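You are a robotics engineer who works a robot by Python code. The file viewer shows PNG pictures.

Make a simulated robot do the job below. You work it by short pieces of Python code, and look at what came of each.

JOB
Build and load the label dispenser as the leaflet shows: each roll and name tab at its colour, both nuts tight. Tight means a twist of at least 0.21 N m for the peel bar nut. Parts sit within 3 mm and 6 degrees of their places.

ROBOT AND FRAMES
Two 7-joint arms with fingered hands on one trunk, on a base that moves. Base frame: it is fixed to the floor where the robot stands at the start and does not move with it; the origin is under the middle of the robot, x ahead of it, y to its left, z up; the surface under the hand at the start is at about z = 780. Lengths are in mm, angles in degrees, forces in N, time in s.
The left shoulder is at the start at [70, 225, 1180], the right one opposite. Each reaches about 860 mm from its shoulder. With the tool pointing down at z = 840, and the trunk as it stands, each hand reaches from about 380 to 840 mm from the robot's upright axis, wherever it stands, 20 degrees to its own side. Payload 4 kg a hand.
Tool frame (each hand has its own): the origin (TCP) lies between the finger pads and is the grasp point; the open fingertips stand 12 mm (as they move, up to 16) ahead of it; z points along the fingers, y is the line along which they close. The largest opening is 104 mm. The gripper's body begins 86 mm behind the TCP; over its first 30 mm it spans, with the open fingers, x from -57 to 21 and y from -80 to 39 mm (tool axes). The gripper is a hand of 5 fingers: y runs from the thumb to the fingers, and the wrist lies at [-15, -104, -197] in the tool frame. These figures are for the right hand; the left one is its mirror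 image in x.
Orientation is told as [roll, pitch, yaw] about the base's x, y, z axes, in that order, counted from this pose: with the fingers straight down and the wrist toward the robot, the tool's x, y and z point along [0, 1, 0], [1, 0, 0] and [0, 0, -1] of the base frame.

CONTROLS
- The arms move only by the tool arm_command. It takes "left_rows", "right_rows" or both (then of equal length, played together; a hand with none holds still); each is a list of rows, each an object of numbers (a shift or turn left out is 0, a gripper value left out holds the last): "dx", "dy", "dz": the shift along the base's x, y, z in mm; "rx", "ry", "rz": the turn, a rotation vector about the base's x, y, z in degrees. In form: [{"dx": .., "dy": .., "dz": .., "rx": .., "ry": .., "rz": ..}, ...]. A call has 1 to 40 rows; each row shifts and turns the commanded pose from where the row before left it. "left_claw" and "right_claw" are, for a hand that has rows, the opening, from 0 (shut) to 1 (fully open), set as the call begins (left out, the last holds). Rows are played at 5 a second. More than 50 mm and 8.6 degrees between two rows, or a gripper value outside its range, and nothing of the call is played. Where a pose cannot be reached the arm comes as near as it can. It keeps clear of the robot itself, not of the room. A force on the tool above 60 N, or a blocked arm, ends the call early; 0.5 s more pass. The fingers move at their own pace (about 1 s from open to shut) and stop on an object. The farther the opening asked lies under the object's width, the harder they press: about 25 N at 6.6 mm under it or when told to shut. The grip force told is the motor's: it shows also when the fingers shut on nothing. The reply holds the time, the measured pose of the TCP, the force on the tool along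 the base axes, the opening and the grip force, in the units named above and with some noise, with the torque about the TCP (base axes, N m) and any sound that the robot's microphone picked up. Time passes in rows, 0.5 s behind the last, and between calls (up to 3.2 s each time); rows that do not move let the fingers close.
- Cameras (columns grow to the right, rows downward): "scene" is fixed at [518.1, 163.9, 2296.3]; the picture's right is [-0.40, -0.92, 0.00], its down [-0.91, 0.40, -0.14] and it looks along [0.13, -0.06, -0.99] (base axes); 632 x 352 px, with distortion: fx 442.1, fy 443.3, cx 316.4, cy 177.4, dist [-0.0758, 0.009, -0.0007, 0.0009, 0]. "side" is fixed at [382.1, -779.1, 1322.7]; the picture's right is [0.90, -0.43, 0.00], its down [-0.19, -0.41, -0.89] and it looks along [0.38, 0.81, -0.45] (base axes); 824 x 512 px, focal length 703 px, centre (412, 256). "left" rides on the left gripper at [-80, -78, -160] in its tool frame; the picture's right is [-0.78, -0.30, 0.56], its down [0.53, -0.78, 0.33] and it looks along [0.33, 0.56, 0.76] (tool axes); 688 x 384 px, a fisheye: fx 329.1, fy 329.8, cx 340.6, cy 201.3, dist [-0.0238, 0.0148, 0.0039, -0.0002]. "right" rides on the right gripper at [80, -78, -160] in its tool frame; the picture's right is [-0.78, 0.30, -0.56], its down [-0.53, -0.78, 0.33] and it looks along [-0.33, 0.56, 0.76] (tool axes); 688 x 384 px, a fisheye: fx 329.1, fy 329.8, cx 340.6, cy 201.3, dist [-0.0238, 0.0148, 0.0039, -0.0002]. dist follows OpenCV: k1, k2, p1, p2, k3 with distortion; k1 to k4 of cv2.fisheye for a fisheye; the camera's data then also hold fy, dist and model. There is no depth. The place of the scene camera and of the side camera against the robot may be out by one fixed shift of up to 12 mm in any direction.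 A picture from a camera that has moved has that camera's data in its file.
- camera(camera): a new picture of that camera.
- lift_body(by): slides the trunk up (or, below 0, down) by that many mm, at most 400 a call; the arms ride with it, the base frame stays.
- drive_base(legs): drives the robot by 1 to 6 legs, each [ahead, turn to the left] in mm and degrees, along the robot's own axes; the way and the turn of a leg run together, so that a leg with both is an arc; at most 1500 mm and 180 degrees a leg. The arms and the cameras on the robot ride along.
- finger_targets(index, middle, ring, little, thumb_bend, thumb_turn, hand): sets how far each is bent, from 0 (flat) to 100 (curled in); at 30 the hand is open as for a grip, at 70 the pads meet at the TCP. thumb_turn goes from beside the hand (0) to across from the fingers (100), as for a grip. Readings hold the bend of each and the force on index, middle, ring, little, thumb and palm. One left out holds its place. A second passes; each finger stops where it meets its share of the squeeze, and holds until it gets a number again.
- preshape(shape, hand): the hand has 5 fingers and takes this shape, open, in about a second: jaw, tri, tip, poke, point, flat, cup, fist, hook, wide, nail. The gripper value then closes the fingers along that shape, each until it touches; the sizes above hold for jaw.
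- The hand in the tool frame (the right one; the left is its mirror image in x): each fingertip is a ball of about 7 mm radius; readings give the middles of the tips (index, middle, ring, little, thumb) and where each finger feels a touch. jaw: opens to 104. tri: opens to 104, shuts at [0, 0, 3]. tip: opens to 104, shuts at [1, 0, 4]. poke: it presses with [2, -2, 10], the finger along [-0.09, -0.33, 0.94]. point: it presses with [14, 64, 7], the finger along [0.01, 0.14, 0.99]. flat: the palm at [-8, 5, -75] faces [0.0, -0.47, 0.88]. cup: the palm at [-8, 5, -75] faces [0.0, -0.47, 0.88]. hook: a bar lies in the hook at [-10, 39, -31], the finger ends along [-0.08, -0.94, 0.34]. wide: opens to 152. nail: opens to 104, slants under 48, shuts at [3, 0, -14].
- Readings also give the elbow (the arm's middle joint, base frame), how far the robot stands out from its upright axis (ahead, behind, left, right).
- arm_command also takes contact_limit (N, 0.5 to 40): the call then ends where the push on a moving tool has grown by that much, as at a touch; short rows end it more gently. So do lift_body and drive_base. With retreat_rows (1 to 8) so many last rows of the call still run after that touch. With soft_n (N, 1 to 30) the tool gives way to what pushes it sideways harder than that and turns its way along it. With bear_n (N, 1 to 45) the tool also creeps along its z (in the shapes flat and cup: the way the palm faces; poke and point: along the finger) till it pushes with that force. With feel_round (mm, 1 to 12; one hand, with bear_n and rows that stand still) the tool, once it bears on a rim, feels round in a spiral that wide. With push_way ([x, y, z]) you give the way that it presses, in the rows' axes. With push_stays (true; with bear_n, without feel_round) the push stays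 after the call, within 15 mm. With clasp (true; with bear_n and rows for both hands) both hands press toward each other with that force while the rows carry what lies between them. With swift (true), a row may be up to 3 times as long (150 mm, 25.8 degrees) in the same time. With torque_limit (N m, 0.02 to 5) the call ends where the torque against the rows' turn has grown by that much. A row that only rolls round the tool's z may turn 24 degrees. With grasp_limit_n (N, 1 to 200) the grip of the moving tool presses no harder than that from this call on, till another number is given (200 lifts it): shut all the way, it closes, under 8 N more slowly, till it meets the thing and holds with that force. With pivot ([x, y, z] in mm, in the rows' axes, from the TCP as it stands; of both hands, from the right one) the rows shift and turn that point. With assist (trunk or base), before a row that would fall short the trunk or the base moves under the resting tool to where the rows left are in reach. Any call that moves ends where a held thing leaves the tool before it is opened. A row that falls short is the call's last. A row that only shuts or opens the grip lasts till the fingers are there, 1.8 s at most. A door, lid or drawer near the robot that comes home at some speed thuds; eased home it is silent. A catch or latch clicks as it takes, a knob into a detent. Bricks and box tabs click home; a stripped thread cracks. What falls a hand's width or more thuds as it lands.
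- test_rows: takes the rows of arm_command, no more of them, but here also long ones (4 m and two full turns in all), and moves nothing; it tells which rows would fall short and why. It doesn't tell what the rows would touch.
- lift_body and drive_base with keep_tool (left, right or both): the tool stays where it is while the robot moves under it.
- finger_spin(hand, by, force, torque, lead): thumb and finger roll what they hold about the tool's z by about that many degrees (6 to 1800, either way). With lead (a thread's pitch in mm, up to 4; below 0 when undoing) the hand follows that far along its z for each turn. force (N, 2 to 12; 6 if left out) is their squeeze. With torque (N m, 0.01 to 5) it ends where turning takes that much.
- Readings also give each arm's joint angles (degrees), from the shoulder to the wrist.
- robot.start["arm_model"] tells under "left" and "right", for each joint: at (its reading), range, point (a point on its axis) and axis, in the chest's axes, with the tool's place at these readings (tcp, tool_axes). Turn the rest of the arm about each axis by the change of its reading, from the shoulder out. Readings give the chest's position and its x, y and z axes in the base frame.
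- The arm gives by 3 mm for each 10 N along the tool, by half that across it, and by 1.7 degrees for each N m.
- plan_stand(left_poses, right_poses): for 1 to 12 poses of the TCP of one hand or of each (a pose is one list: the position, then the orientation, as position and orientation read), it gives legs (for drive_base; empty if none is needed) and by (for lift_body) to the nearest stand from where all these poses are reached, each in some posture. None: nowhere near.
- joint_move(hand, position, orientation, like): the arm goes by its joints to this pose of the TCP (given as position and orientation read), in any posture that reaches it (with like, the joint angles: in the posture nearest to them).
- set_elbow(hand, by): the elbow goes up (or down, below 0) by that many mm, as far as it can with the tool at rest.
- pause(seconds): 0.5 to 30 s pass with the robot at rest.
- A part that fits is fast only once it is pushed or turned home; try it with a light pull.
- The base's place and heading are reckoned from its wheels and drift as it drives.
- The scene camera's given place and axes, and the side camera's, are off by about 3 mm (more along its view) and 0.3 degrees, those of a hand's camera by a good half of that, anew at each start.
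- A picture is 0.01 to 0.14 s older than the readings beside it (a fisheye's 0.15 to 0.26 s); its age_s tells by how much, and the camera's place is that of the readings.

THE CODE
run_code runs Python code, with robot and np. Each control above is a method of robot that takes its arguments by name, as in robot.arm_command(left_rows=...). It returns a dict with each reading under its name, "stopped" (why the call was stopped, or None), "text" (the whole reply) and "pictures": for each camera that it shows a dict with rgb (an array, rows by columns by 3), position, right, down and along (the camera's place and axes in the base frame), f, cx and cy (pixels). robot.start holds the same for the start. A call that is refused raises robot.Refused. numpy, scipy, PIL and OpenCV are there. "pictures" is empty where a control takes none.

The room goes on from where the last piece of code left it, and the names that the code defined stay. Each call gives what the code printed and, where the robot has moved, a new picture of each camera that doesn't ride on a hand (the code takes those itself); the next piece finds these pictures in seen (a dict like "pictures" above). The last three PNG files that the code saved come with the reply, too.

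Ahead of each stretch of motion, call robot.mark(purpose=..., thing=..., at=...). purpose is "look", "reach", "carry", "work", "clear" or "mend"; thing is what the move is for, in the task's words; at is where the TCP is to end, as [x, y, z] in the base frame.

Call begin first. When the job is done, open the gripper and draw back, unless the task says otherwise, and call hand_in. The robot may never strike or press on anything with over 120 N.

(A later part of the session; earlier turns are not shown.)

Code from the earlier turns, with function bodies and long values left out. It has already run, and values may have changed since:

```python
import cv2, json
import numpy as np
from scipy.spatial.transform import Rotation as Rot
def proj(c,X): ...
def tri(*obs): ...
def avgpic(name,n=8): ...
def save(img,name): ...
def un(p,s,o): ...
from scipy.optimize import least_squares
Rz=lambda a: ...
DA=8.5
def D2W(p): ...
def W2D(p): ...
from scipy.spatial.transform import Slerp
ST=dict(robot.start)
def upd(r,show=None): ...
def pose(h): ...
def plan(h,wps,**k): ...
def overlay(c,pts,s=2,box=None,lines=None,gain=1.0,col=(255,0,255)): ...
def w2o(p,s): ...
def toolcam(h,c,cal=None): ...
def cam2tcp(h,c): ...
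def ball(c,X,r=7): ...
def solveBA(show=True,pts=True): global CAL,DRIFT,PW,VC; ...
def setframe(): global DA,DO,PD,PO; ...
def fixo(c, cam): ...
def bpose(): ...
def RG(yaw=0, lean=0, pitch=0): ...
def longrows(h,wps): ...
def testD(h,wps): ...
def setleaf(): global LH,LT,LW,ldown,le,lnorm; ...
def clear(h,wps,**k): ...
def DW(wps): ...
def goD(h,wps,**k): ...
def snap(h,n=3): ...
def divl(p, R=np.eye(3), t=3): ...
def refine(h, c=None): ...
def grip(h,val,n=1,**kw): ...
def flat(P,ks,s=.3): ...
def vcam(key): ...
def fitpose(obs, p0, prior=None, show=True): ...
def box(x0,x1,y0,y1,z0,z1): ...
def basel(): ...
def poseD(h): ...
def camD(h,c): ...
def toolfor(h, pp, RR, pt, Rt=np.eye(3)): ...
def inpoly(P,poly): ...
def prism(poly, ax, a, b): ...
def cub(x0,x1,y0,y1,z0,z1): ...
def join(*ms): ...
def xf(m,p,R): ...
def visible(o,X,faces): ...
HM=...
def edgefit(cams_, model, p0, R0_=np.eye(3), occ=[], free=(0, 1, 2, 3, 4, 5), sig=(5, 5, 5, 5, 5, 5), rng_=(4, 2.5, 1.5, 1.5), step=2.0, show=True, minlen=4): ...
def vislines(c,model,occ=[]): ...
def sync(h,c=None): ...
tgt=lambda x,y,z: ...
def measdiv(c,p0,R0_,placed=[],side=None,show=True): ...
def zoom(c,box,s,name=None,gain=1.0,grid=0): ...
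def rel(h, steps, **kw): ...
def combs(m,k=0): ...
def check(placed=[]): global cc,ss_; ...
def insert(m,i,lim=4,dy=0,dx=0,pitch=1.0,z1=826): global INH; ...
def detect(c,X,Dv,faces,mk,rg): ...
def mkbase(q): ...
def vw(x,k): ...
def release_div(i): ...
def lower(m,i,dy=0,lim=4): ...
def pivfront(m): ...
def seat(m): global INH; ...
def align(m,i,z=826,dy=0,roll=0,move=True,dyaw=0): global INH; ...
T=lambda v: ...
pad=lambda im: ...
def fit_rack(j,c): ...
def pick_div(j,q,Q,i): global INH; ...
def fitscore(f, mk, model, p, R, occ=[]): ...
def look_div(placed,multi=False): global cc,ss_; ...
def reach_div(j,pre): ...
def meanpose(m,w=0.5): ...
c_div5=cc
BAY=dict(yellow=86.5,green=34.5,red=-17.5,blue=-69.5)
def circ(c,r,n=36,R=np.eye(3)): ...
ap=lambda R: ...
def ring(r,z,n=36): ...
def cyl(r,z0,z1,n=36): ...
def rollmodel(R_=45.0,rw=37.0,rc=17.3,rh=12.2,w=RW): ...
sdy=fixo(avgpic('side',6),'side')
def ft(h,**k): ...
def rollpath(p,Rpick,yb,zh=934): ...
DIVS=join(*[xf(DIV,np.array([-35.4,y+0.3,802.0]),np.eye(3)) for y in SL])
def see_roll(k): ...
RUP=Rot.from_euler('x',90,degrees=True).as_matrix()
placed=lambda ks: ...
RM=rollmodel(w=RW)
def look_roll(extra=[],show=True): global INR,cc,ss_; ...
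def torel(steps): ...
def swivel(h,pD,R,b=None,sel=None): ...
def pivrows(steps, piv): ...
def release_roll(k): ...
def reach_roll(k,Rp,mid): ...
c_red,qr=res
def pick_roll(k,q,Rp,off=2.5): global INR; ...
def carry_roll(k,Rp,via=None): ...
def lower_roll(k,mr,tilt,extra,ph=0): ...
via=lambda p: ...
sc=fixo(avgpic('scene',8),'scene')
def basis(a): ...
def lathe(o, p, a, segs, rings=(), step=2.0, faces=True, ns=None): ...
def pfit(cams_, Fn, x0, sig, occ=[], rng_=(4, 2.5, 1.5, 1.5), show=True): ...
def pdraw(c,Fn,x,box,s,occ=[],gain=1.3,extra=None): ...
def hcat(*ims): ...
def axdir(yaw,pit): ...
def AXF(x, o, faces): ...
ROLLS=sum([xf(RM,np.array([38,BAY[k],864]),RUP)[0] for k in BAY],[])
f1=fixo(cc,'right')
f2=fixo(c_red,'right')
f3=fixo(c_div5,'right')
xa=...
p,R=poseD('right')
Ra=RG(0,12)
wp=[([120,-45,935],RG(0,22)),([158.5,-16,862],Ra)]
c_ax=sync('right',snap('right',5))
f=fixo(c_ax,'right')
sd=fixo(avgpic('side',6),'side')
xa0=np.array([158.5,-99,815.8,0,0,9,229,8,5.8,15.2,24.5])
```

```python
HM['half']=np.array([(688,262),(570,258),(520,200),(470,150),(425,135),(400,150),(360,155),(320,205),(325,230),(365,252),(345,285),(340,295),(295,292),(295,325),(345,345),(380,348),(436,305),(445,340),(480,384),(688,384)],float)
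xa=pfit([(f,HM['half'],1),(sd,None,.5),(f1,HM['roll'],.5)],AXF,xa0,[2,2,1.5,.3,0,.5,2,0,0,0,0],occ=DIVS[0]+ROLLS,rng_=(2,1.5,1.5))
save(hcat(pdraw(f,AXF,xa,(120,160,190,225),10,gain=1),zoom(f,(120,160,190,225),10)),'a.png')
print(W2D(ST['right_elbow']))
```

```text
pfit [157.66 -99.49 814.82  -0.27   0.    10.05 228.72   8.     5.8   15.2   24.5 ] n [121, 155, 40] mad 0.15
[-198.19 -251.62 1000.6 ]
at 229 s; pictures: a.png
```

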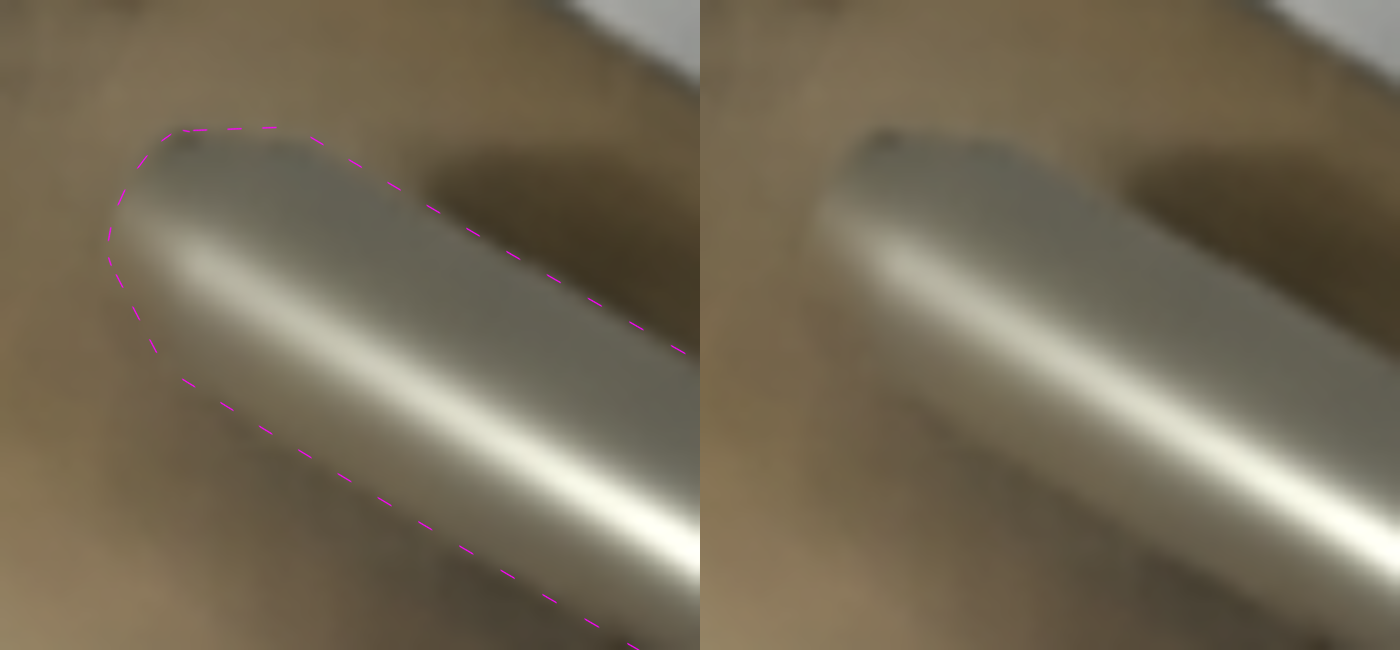

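```python
g=np.array([xa[0]+0.4,-3,816.3])
r=goD('right',[(g+[0,-5,22],Ra,18),(g,Ra,12)],rnd=0.5,still=1)
grip('right',0.0);print(ST['right_touch'])
sync('right');p,R=poseD('right');INA=(R.T@(xa[:3]-p),R.T@axdir(xa[3],0))
robot.mark(purpose='carry',thing='axle',at=D2W([38,-240,865]).round().tolist())
goD('right',[(p+[0,0,14],None,8),(p+[0,-4,30],None,14)],rnd=0.3,still=3);print(ST['right_mean force'],ST['right_fingertips'],ST['right_touch'])
def axpose():
    p,R=poseD('right');a=R@INA[1];return np.r_[p+R@INA[0],np.degrees(np.arctan2(-a[0],a[1])),np.degrees(np.arcsin(a[2])),xa[5:]]
c=sync('right',snap('right',4));f=fixo(c,'right');sd=fixo(avgpic('side',4),'side')
x1=pfit([(f,HM['closed'],1),(sd,None,1)],AXF,axpose(),[2,2,3,3,3,0,0,0,0,0,0],occ=DIVS[0]+ROLLS,rng_=(6,4,2.5,1.5))
save(hcat(pdraw(f,AXF,x1,(90,130,480,384),2.3),pdraw(sd,AXF,x1,(330,190,470,320),4.5)),'a.png')
```

```text
t 230.3 right D [160.51  -1.47 819.7 ] ori [12.    0.   -0.26] F [ 0.49 -0.78 -0.2 ] M [ 0.02 -0.03  0.02] w 47.4 gf 0.0 ff [0.1, 0.1, 0.0, 0.1, 0.0, 0.0] 
   q [-15.2, 22.8, 10.6, 109.4, 10.1, -60.8, 43.2] elb [439.6, -164.8, 991.9] stopped None
t 232.2 right D [160.36  -1.75 820.1 ] ori [11.9   0.   -0.26] F [-1.11  0.68  0.5 ] M [-0.   -0.01  0.04] w 14.2 gf 25.0 ff [3.6, 1.4, 1.2, 0.7, 8.1, 0.0] 
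   q [-15.2, 22.8, 10.6, 109.5, 10.1, -60.9, 43.2] elb [441.9, -165.1, 990.0] stopped None
  tips [[6.0, 12.4, 4.9], [-10.8, 13.3, 3.7], [-27.5, 11.5, 0.1], [-42.3, 10.6, -11.9], [0.8, -18.0, 2.9]]
[[6.4, 6.0, 3.6], [-11.0, 7.4, 4.3], [-27.8, 7.0, 0.9], [-43.3, 5.0, -10.7], [0.1, -13.6, 3.2]]
t 233.8 right D [159.25  -5.02 848.8 ] ori [11.7   0.2  -0.46] F [ 0.63 -0.5  -2.  ] M [ 0.04  0.   -0.01] w 10.9 gf 25.5 ff [14.0, 7.0, 1.8, 0.1, 22.7, 0.0] 
   q [-15.3, 24.3, 12.3, 114.4, 12.0, -66.4, 43.2] elb [448.0, -168.3, 993.2] stopped None
[-0.01, -0.18, -2.18] [[4.2, 13.4, 3.5], [-11.1, 11.7, 3.4], [-26.7, 11.4, -0.1], [-42.3, 7.0, -13.3], [2.2, -16.1, 3.2]] [[4.8, 8.6, 3.6], [-9.8, 7.2, 3.8], [-26.3, 5.2, -0.5], None, [1.3, -10.5, 3.7]]
pfit [162.52 -74.87 827.39   2.26   8.85  10.05 228.72   8.     5.8   15.2   24.5 ] n [33, 154] mad 0.58
at 234 s; pictures: scene, side, a.png
```

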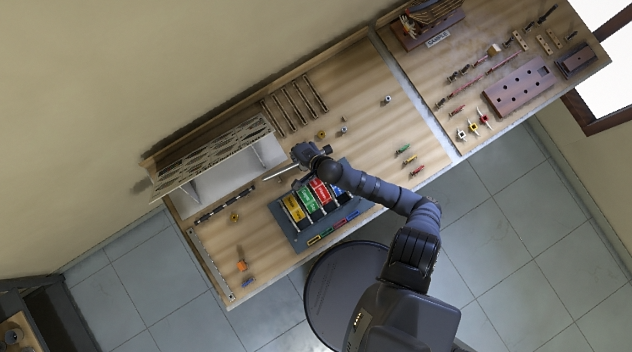

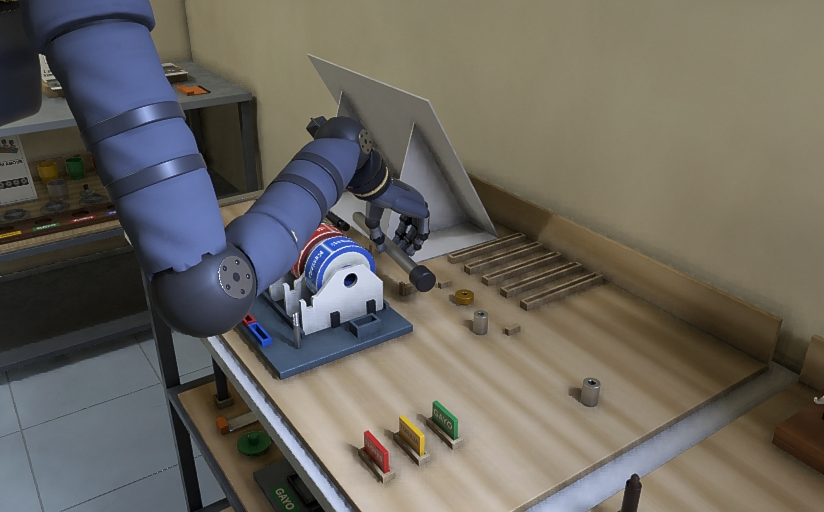

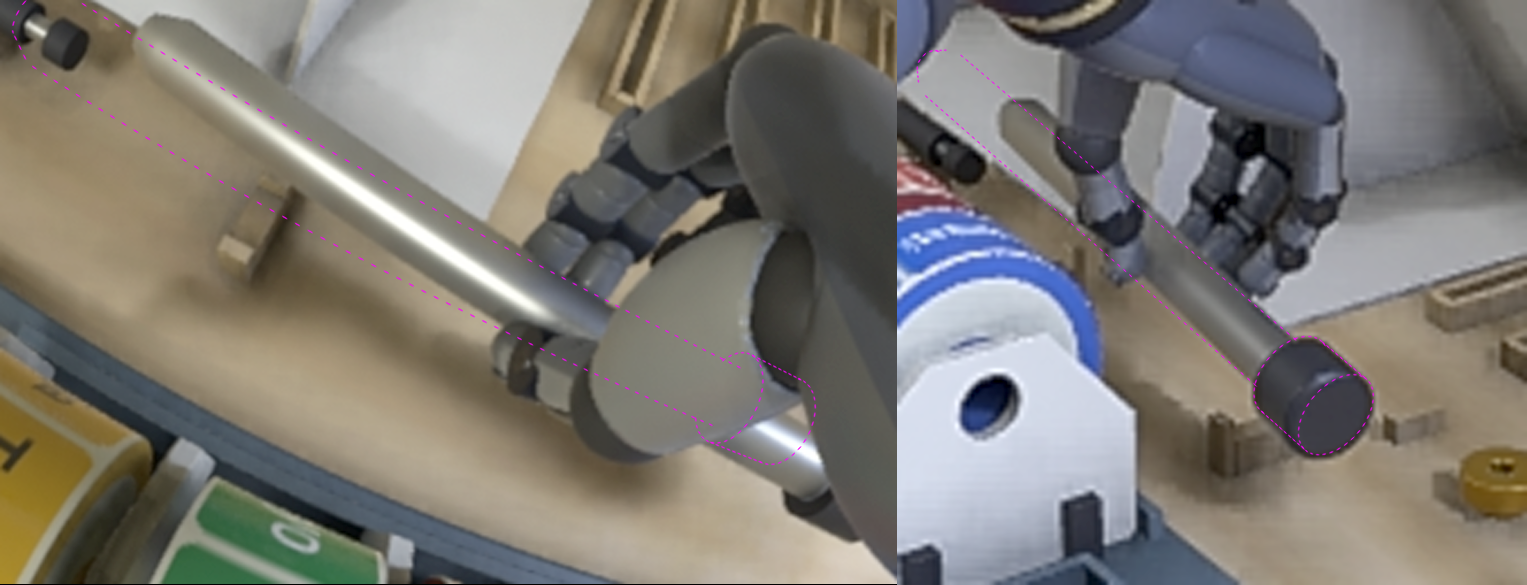

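```python
tip,e=tri((f,un((147,30),2.3,(90,130))),(sd,un((1014-897,116),4.5,(330,190))));tip=W2D(tip);print(tip,e)
p,R=poseD('right');mid=p+R@[0,-2,3.5];a=(tip-mid)/np.linalg.norm(tip-mid);x0=np.r_[tip-a*228.7,np.degrees(np.arctan2(-a[0],a[1])),np.degrees(np.arcsin(a[2])),xa[5:]];print(x0)
HM['axle']=np.array([(688,262),(570,258),(520,200),(470,150),(425,135),(400,150),(355,175),(315,228),(325,245),(355,262),(345,275),(305,268),(300,290),(340,315),(360,335),(400,325),(436,303),(452,345),(480,384),(688,384)],float)
x1=pfit([(f,HM['axle'],1),(sd,None,1)],AXF,x0,[2,2,2,2,2,0,0,0,0,0,0],occ=DIVS[0]+ROLLS,rng_=(3,2,1.5,1.5))
save(hcat(pdraw(f,AXF,x1,(90,130,480,384),2.3),pdraw(sd,AXF,x1,(330,190,470,320),4.5)),'a.png')
a=axdir(x1[3],x1[4]);print('tip',x1[:3]+a*228.7,'axis in tool',a@R,'offset',np.cross(np.cross(a,x1[:3]-p),a)@R)
# hole of divider 5 from the earlier close view and the side view
def HOF(x,o,faces): return lathe(o,x[:3],[0,1,0],[],[(0,x[3],48)],faces=False)
xh=pfit([(f2,None,1),(sd,None,1)],HOF,[38,-98,864,10.3],[2,1,2,1],rng_=(3,2,1.5))
save(hcat(pdraw(f2,HOF,xh,(295,0,370,45),10),pdraw(sd,HOF,xh,(330,262,370,300),14)),'b.png')
```

```text
[176.14 127.76 843.98] [0.5300359243603145, 0.20364304288032992]
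[142.87 -98.48 847.67  -8.37  -0.92  10.05 228.72   8.     5.8   15.2   24.5 ]
pfit [ 144.72 -102.29  843.21   -7.43    0.83   10.05  228.72    8.      5.8    15.2    24.5 ] n [101, 187] mad 0.22
tip [174.31 124.49 846.52] axis in tool [0.97 0.12 0.19] offset [-0.77 -1.26  4.87]
pfit [ 37.33 -97.03 865.2   10.55] n [48, 48] mad 0.29
at 234 s; pictures: a.png, b.png
```

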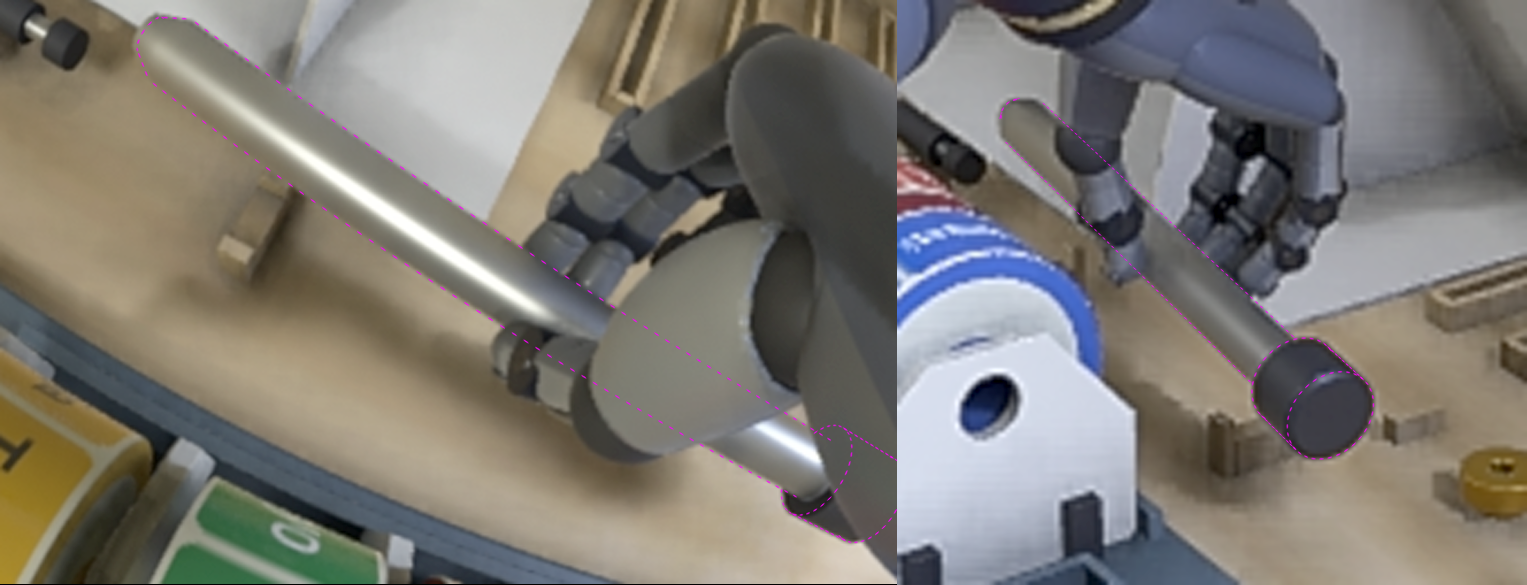

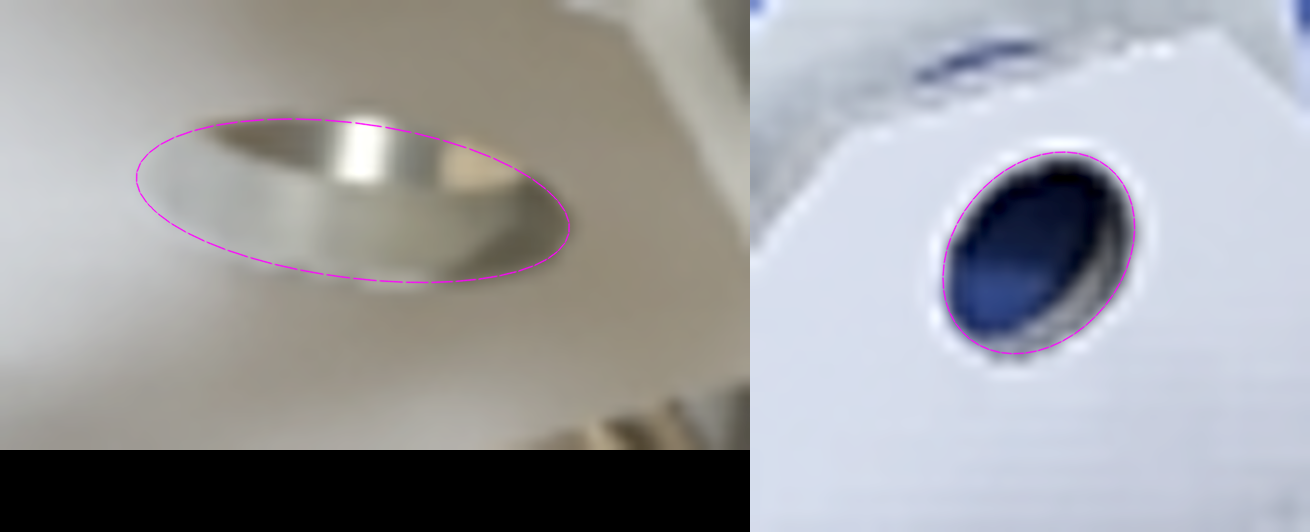

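```python
def setINA(x):
    global INA
    p,R=poseD('right');INA=(R.T@(x[:3]-p),R.T@axdir(x[3],x[4]))
def axtool(x,tip,a=(0,1,0)):
    # tool pose that puts the axle's tip at tip with direction a (least rotation)
    p,R=poseD('right');a0=axdir(x[3],x[4]);t0=x[:3]+a0*x[6];dR=Rot.align_vectors([a],[a0])[0].as_matrix()
    return np.array(tip,float)+dR@(p-t0),Rz(DA)@dR@R
setINA(x1);pt,Rt=axtool(x1,[37.4,-110,865.2]);p,R=poseD('right')
wp=[([160,-90,868],Slerp([0,1],Rot.from_matrix([pose('right')[1],Rt]))(0.5).as_matrix()),([145,pt[1]-6,870],Rt),([85,pt[1]-14,pt[2]+1],Rt),(pt+[0,-6,0],Rt,25),(pt,Rt,10)]
t=robot.test_rows(right_rows=plan('right',DW(wp+[(pt+[0,125,0],Rt)]),v=35))['text'].split('\nright fingertips')[0];print(t)
def look_axle(occ=None,rng_=(5,3,2,1.5)):
    global cc,ss_
    cc=sync('right',snap('right',4));f=fixo(cc,'right');ss_=avgpic('side',4);sd=fixo(ss_,'side')
    x=pfit([(f,HM['axle'],1),(sd,None,.7)],AXF,axpose(),[2,2,2,2,2,0,0,0,0,0,0],occ=DIVS[0]+ROLLS,rng_=rng_);setINA(x)
    print('tip',x[:3]+axdir(x[3],x[4])*x[6],'tcp',poseD('right')[0])
    hole=[D2W(circ([37.3,-97.5,865.2],10.55,36,RUP))]
    save(pdraw(f,AXF,x,(40,60,480,384),3,occ=DIVS[0],extra=hole),'a.png');save(pdraw(sd,AXF,x,(300,230,560,440),4.5,occ=DIVS[0],extra=hole),'b.png');return x
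if 'every row' in t:
    goD('right',wp,v=35,rnd=0.45,still=3);print(ST['right_mean force'],ST['right_touch']);x1=look_axle()
```

```text
every row is in reach
t 237.2 right D [  41.62 -240.92  871.8 ] ori [11.    0.4   7.44] F [-0.8  -0.58 -1.7 ] M [0.01 0.03 0.01] w 10.6 gf 24.9 ff [13.6, 7.5, 2.9, 0.2, 24.2, 0.1] 
   q [-50.6, 13.1, 53.1, 119.2, 58.8, -54.1, -5.3] elb [292.6, -264.8, 1078.2] stopped None
[0.01, 0.15, -2.13] [[5.3, 8.8, 4.1], [-10.7, 7.8, 3.2], [-26.7, 7.3, 0.6], None, [0.3, -10.8, 2.8]]
pfit [  44.45 -338.21  861.35    3.54    2.2    10.05  228.72    8.      5.8    15.2    24.5 ] n [103, 191] mad 0.29
tip [  30.33 -109.92  870.12] tcp [  39.44 -240.17  871.49]
at 237 s; pictures: scene, side, a.png, b.png
```

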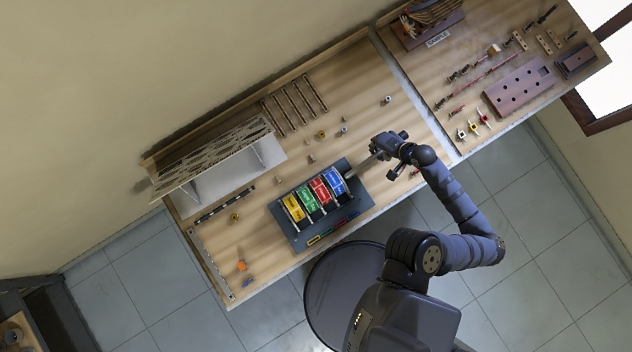

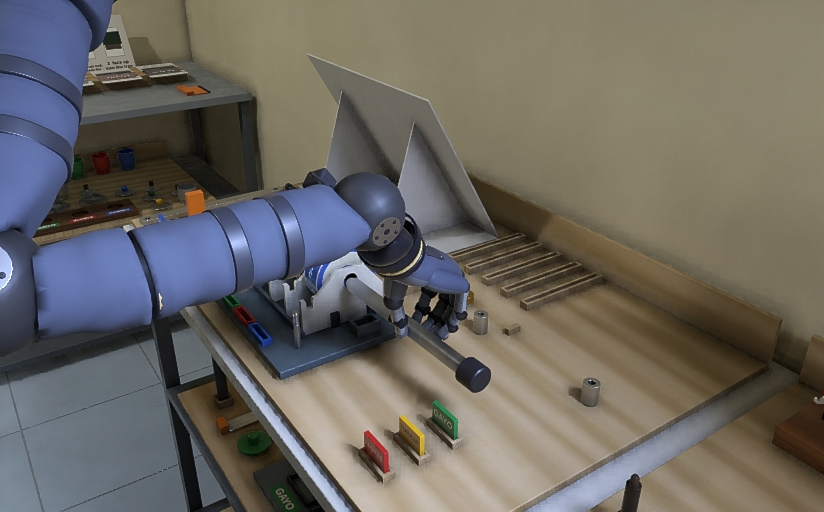

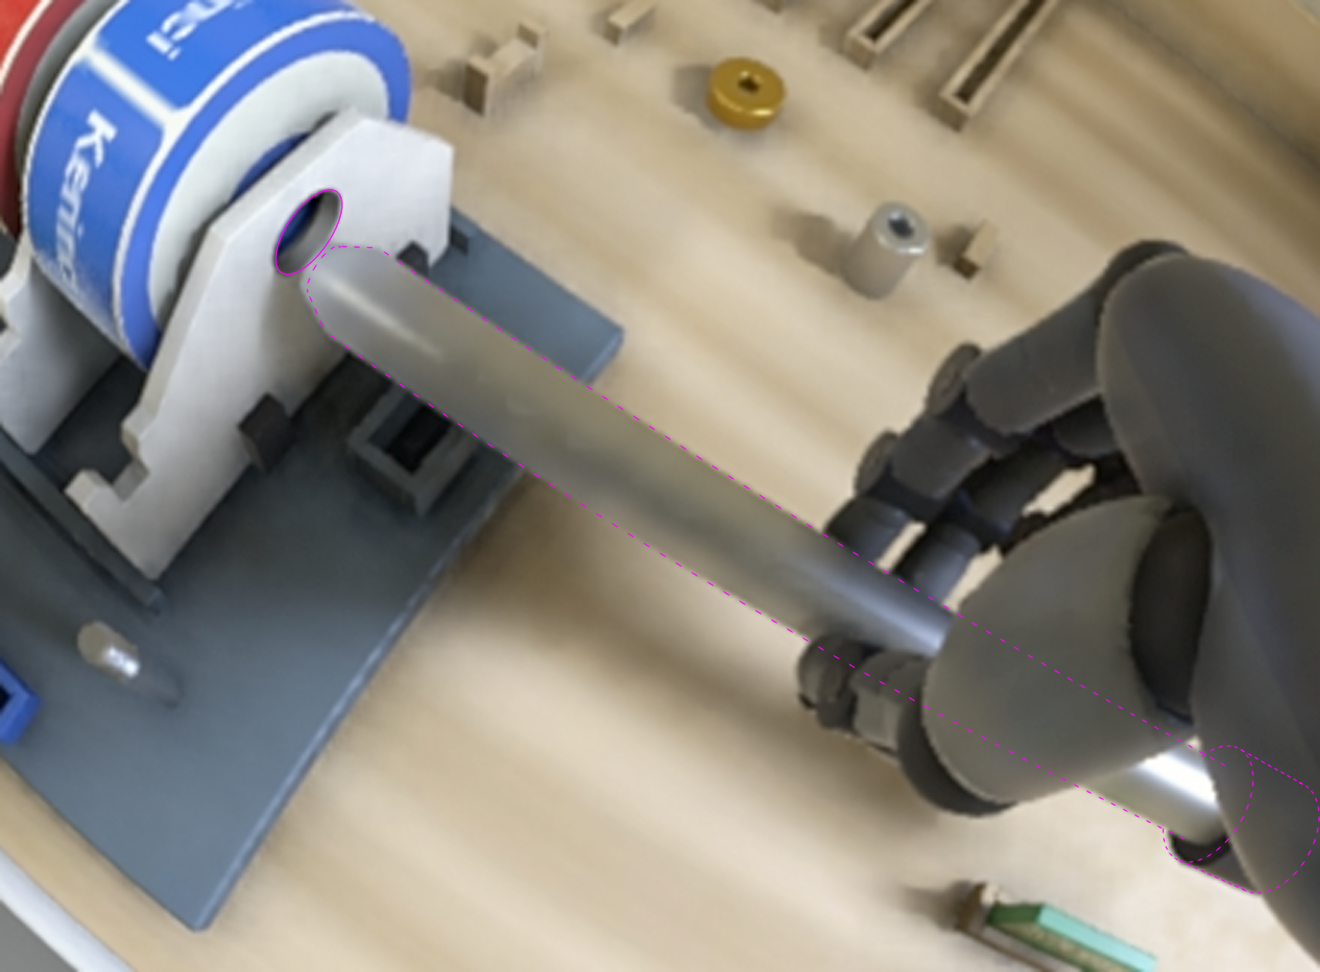

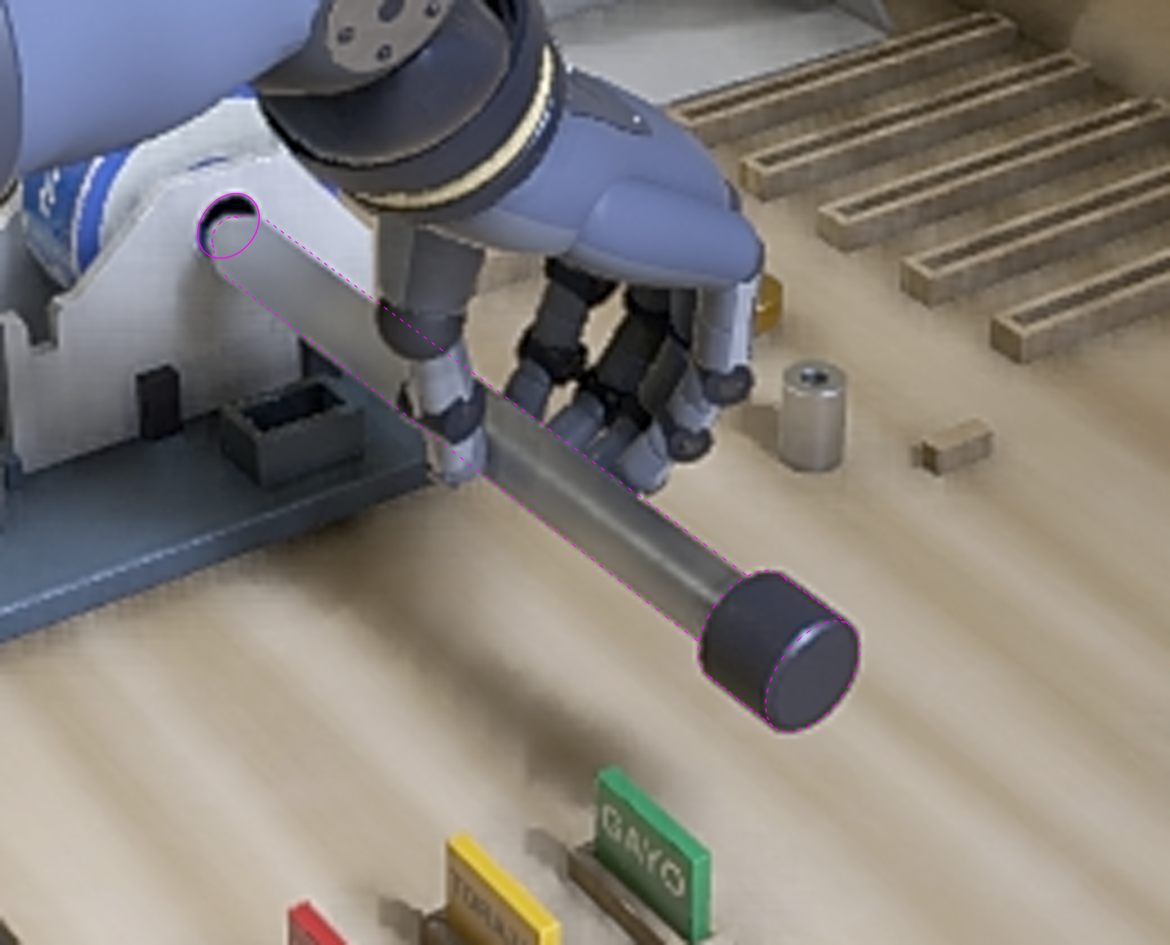

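```python
c_axl=cc
pt,Rt=axtool(x1,[37.4,-103,865.0])
goD('right',[(pt,Rt)],v=6,w=1.5,rnd=0.4,still=3);x1=look_axle()
```

```text
t 238.6 right D [  40.08 -233.9   869.8 ] ori [9.   0.4  3.94] F [ 0.23 -0.44 -2.5 ] M [-0.02  0.03  0.03] w 10.6 gf 25.1 ff [13.4, 7.4, 3.6, 0.4, 24.8, 0.1] 
   q [-48.9, 10.8, 51.9, 122.2, 50.8, -55.3, 0.6] elb [281.3, -252.6, 1067.8] stopped None
pfit [  39.96 -331.48  863.      0.77   -0.1    10.05  228.72    8.      5.8    15.2    24.5 ] n [102, 184] mad 0.19
tip [  36.91 -102.77  862.62] tcp [  40.22 -235.32  868.58]
at 239 s; pictures: scene, side, a.png, b.png
```

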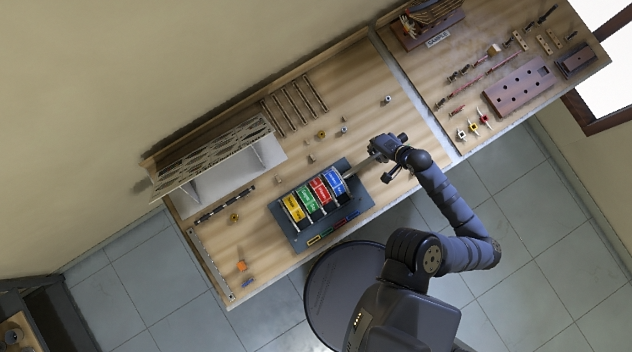

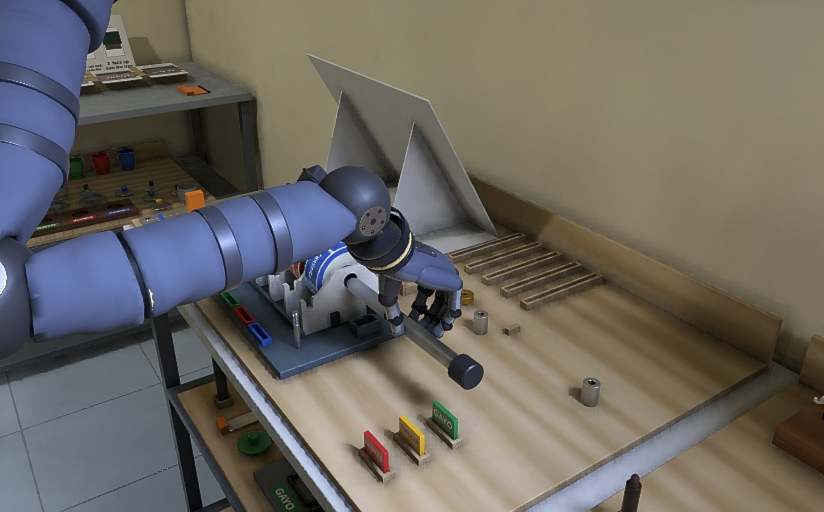

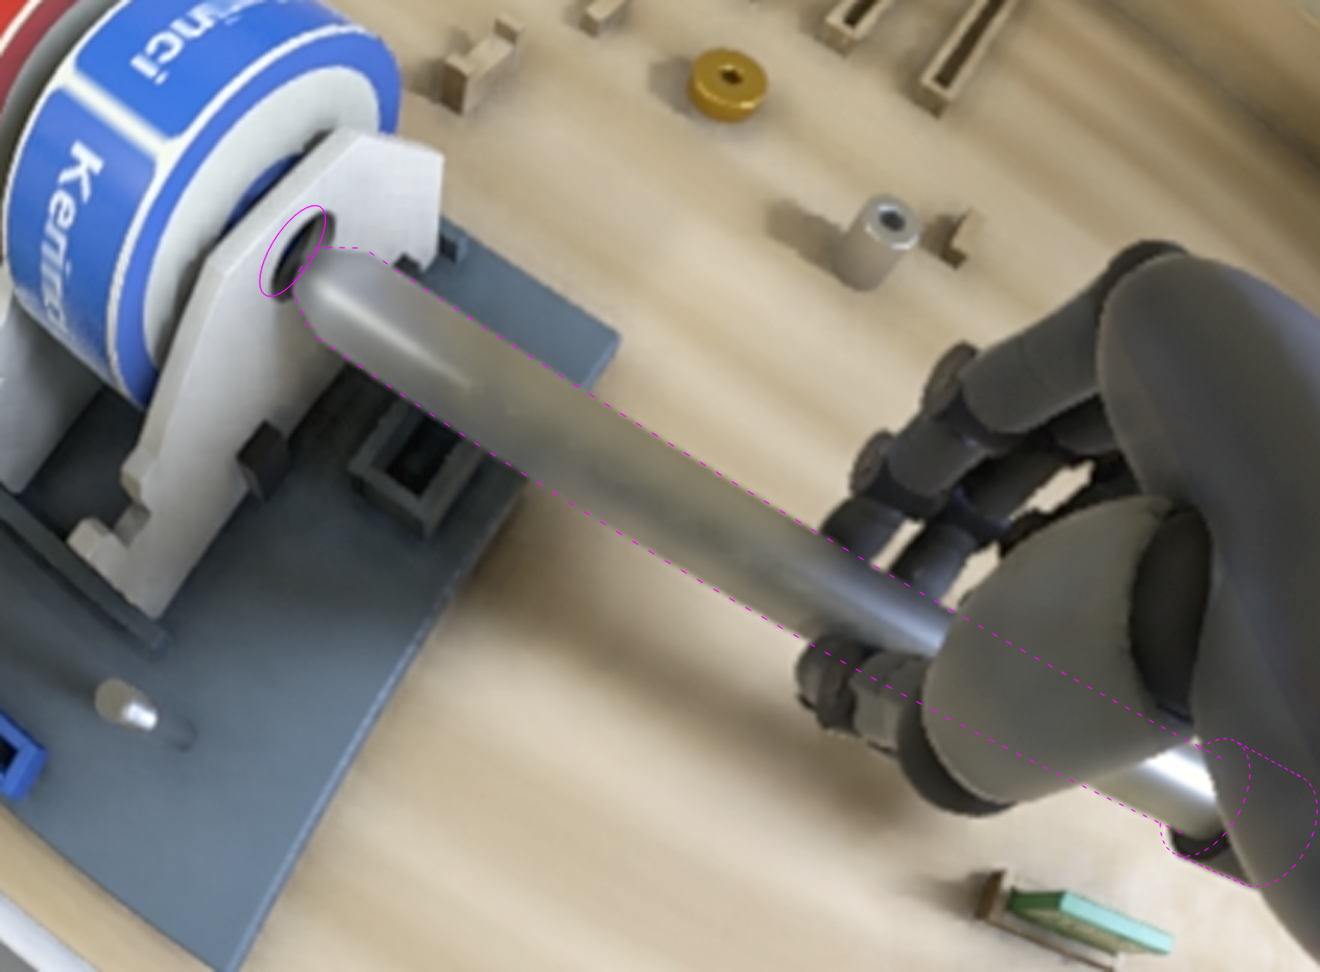

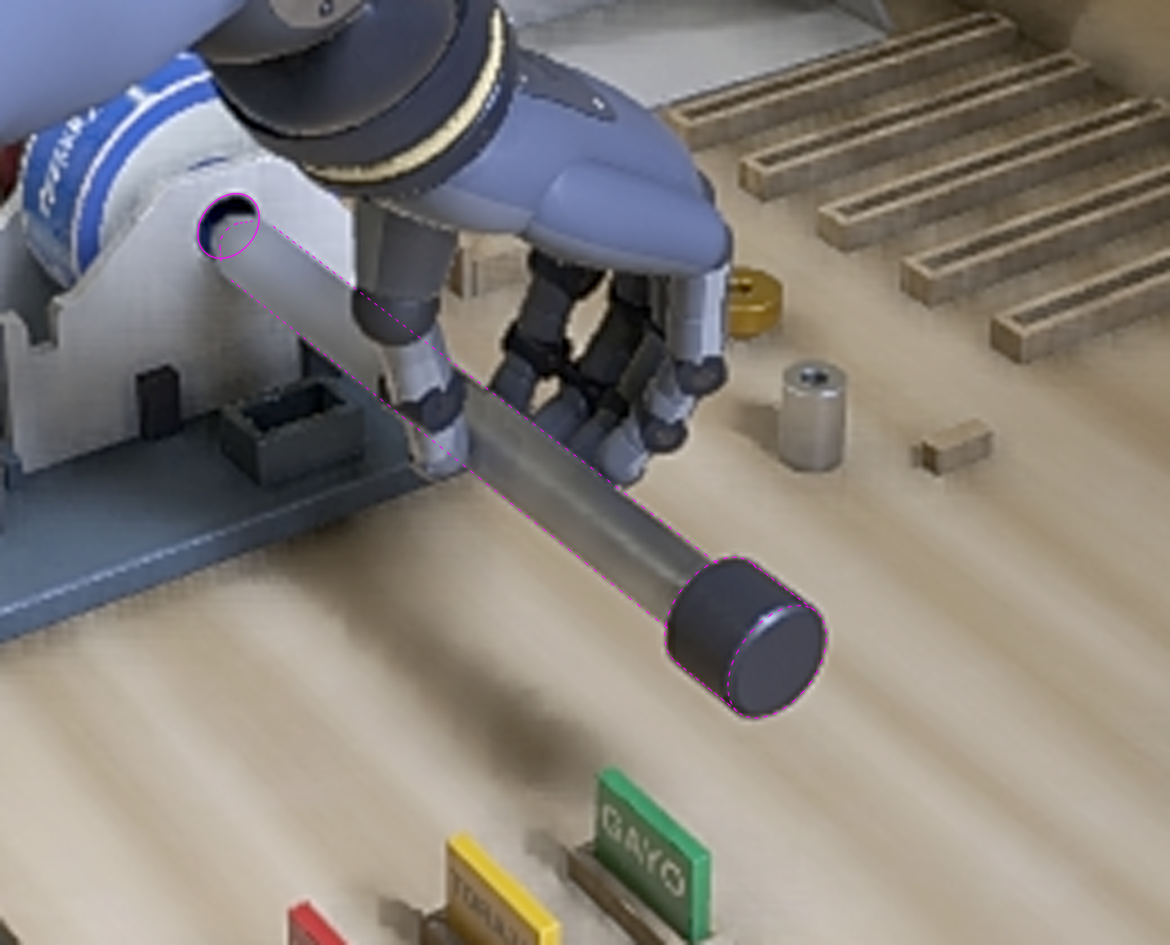

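```python
p,R=poseD('right');tipv=x1[:3]+axdir(x1[3],x1[4])*x1[6]-p
robot.mark(purpose='work',thing='axle',at=D2W([38,-122,870]).round().tolist())
steps=pivrows([(0.3,1,1.0,0,0,-0.35),(0.3,2,0.9,0,0,-0.35)],tipv)+[(0,3,0)]*4+[(0,5,0)]*19+[(0,3,0)]
r=rel('right',steps,contact_limit=6);upd(robot.pause(seconds=0.5));print('meanF',np.array(ST['right_mean force'])@Rz(DA),ST['right_touch'])
cc=sync('right',snap('right',4));f=fixo(cc,'right');sd=fixo(avgpic('side',4),'side');x0=axpose()
save(hcat(pdraw(f,AXF,x0,(40,60,480,384),1.9,occ=DIVS[0]+ROLLS),pdraw(sd,AXF,x0,(270,200,470,370),3.6,occ=DIVS[0]+ROLLS)),'a.png');print(x0)
```

```text
t 244.3 right D [  37.88 -122.03  871.7 ] ori [8.8  0.8  2.84] F [ 1.66  0.25 -1.1 ] M [ 0.03 -0.01 -0.03] w 9.9 gf 25.1 ff [14.4, 6.7, 2.9, 0.0, 22.6, 0.0] 
   q [-43.4, 11.1, 34.0, 133.0, 25.2, -60.4, 23.0] elb [299.3, -231.8, 1042.1] stopped None
meanF [ 1.41 -0.32 -1.51] [[7.0, 7.3, 3.4], [-11.3, 6.6, 3.2], [-26.4, 5.6, -0.7], None, [0.3, -12.2, 2.9]]
[  34.54 -217.57  864.39   -0.2    -0.28   10.05  228.72    8.      5.8    15.2    24.5 ]
at 245 s; pictures: scene, side, a.png
```

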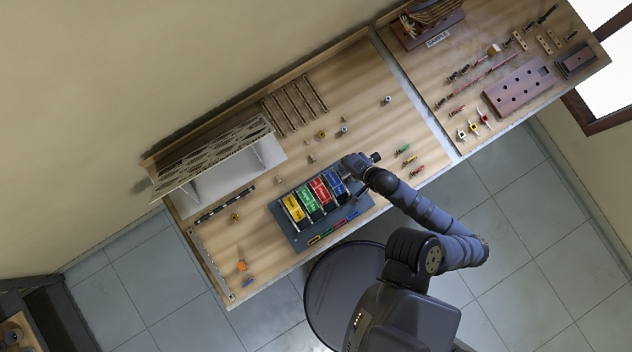

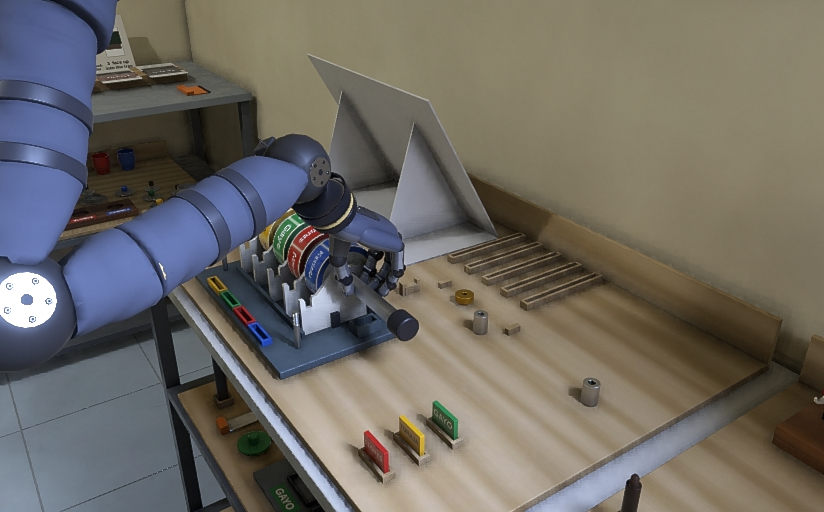

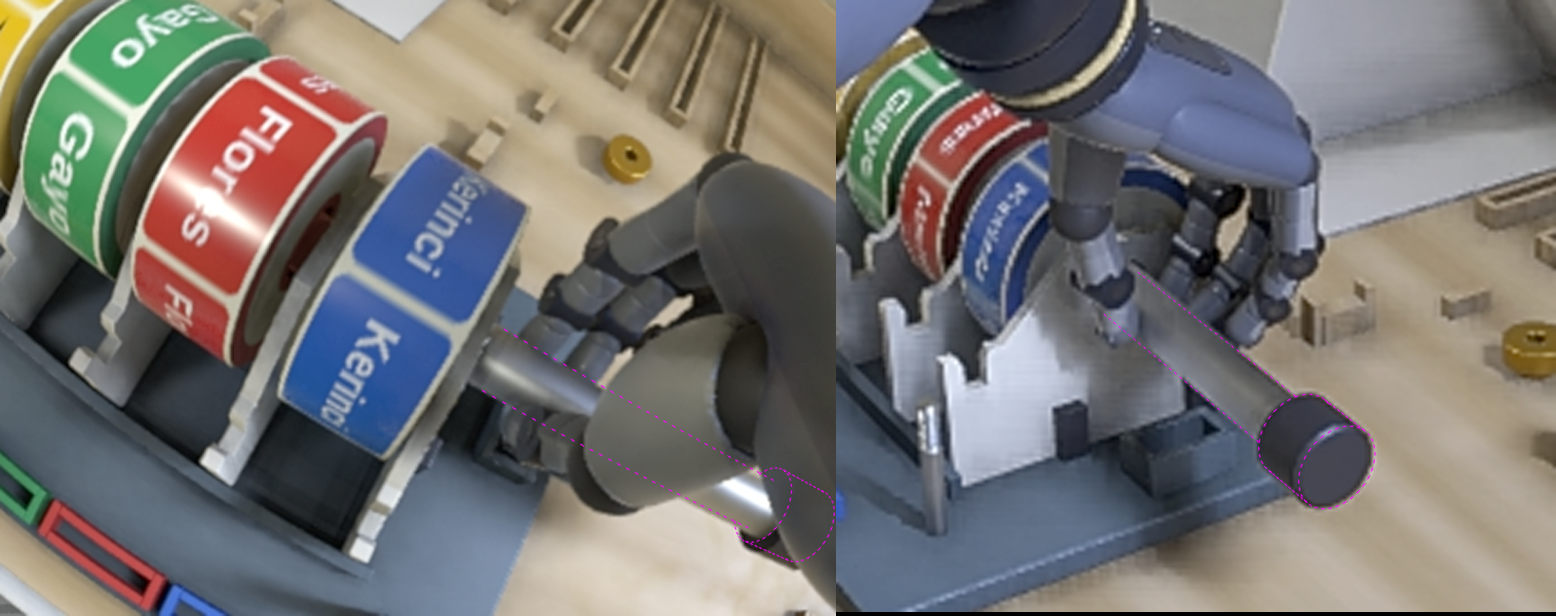

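```python
p,R=poseD('right')
robot.mark(purpose='reach',thing='axle knob',at=D2W([38,-234,866]).round().tolist())
rows=[{}]*3+plan('right',DW([([37.6,-234.5,865.5],RG(0,9))]),v=30,rnd=0.5)+[{}]*2
upd(robot.arm_command(right_rows=rows,right_claw=0.44),'right')
cc=sync('right',snap('right',4));f=fixo(cc,'right');sd=fixo(avgpic('side',4),'side');x0[0]=37.4;x0[2]=862.5;x0[4]=1;x0[3]=0
x1=pfit([(f,HM['half'],1),(sd,None,.5)],AXF,x0,[2,2,2,1,1,0,0,0,0,0,0],occ=DIVS[0]+ROLLS,rng_=(4,3,2,1.5))
save(hcat(pdraw(f,AXF,x1,(40,60,480,384),1.9,occ=DIVS[0]+ROLLS),pdraw(sd,AXF,x1,(270,200,470,370),3.6,occ=DIVS[0]+ROLLS)),'a.png');print(poseD('right')[0])
```

```text
t 248.0 right D [  40.82 -232.4   870.  ] ori [ 8.8  -0.2   0.14] F [ 0.44  0.23 -0.6 ] M [0.03 0.01 0.  ] w 46.2 gf 0.0 ff [0.0, 0.0, 0.1, 0.0, 0.0, 0.0] 
   q [-53.5, 13.4, 48.1, 123.5, 45.6, -49.5, 11.4] elb [286.0, -270.1, 1091.3] stopped None
pfit [  35.24 -217.71  858.41   -1.04    2.25   10.05  228.72    8.      5.8    15.2    24.5 ] n [88, 123] mad 0.20
[  39.42 -232.82  868.11]
at 248 s; pictures: scene, side, a.png
```

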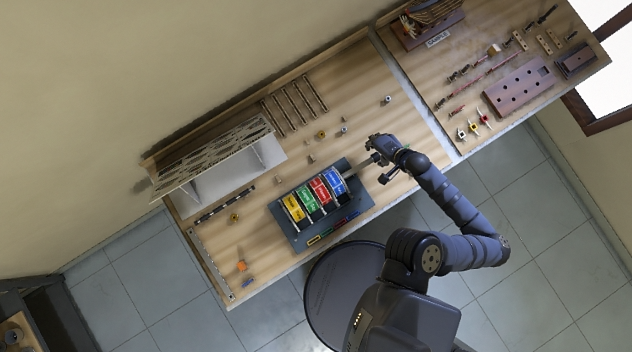

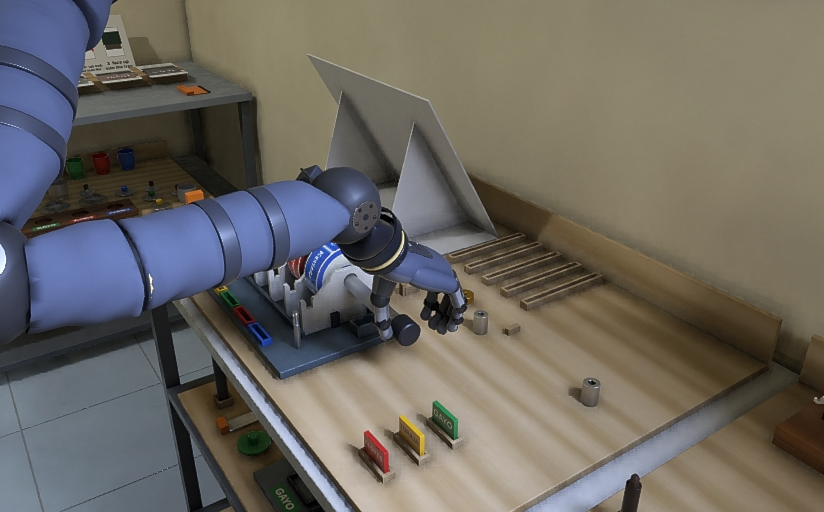

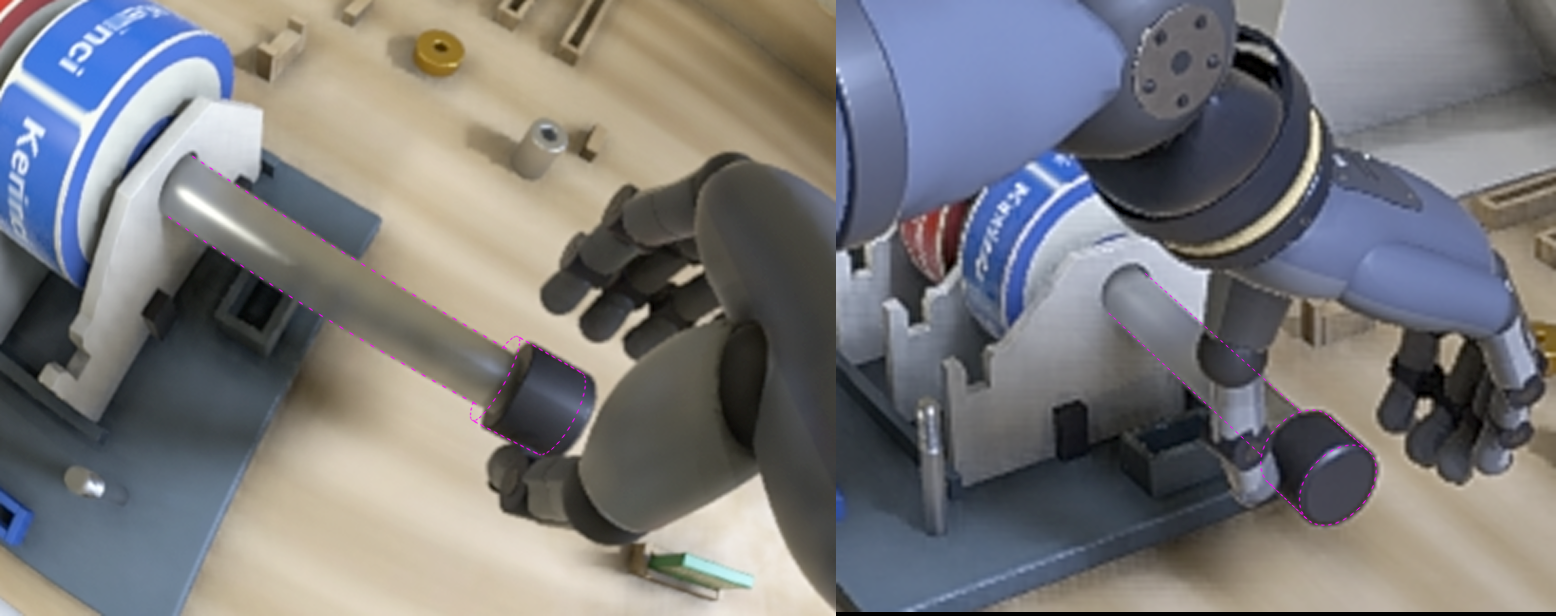

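```python
x0=x1.copy();x0[1]=-222
x1=pfit([(f,HM['half'],1),(sd,None,.5)],AXF,x0,[2,2,2,1,1,0,0,0,0,0,0],occ=DIVS[0]+ROLLS,rng_=(3,2,1.5))
save(hcat(pdraw(f,AXF,x1,(240,190,400,330),5,occ=DIVS[0]+ROLLS),pdraw(sd,AXF,x1,(330,260,440,360),7,occ=DIVS[0]+ROLLS)),'a.png')
kc=x1[:3]-axdir(x1[3],x1[4])*12.3;p,R=poseD('right');print('knob centre',kc,'in tool',(kc-p)@R)
```

```text
pfit [  33.96 -221.59  860.67   -1.45    1.57   10.05  228.72    8.      5.8    15.2    24.5 ] n [108, 122] mad 0.23
knob centre [  33.64 -233.89  860.34] in tool [-2.24 -5.82  7.49]
at 248 s; pictures: a.png
```

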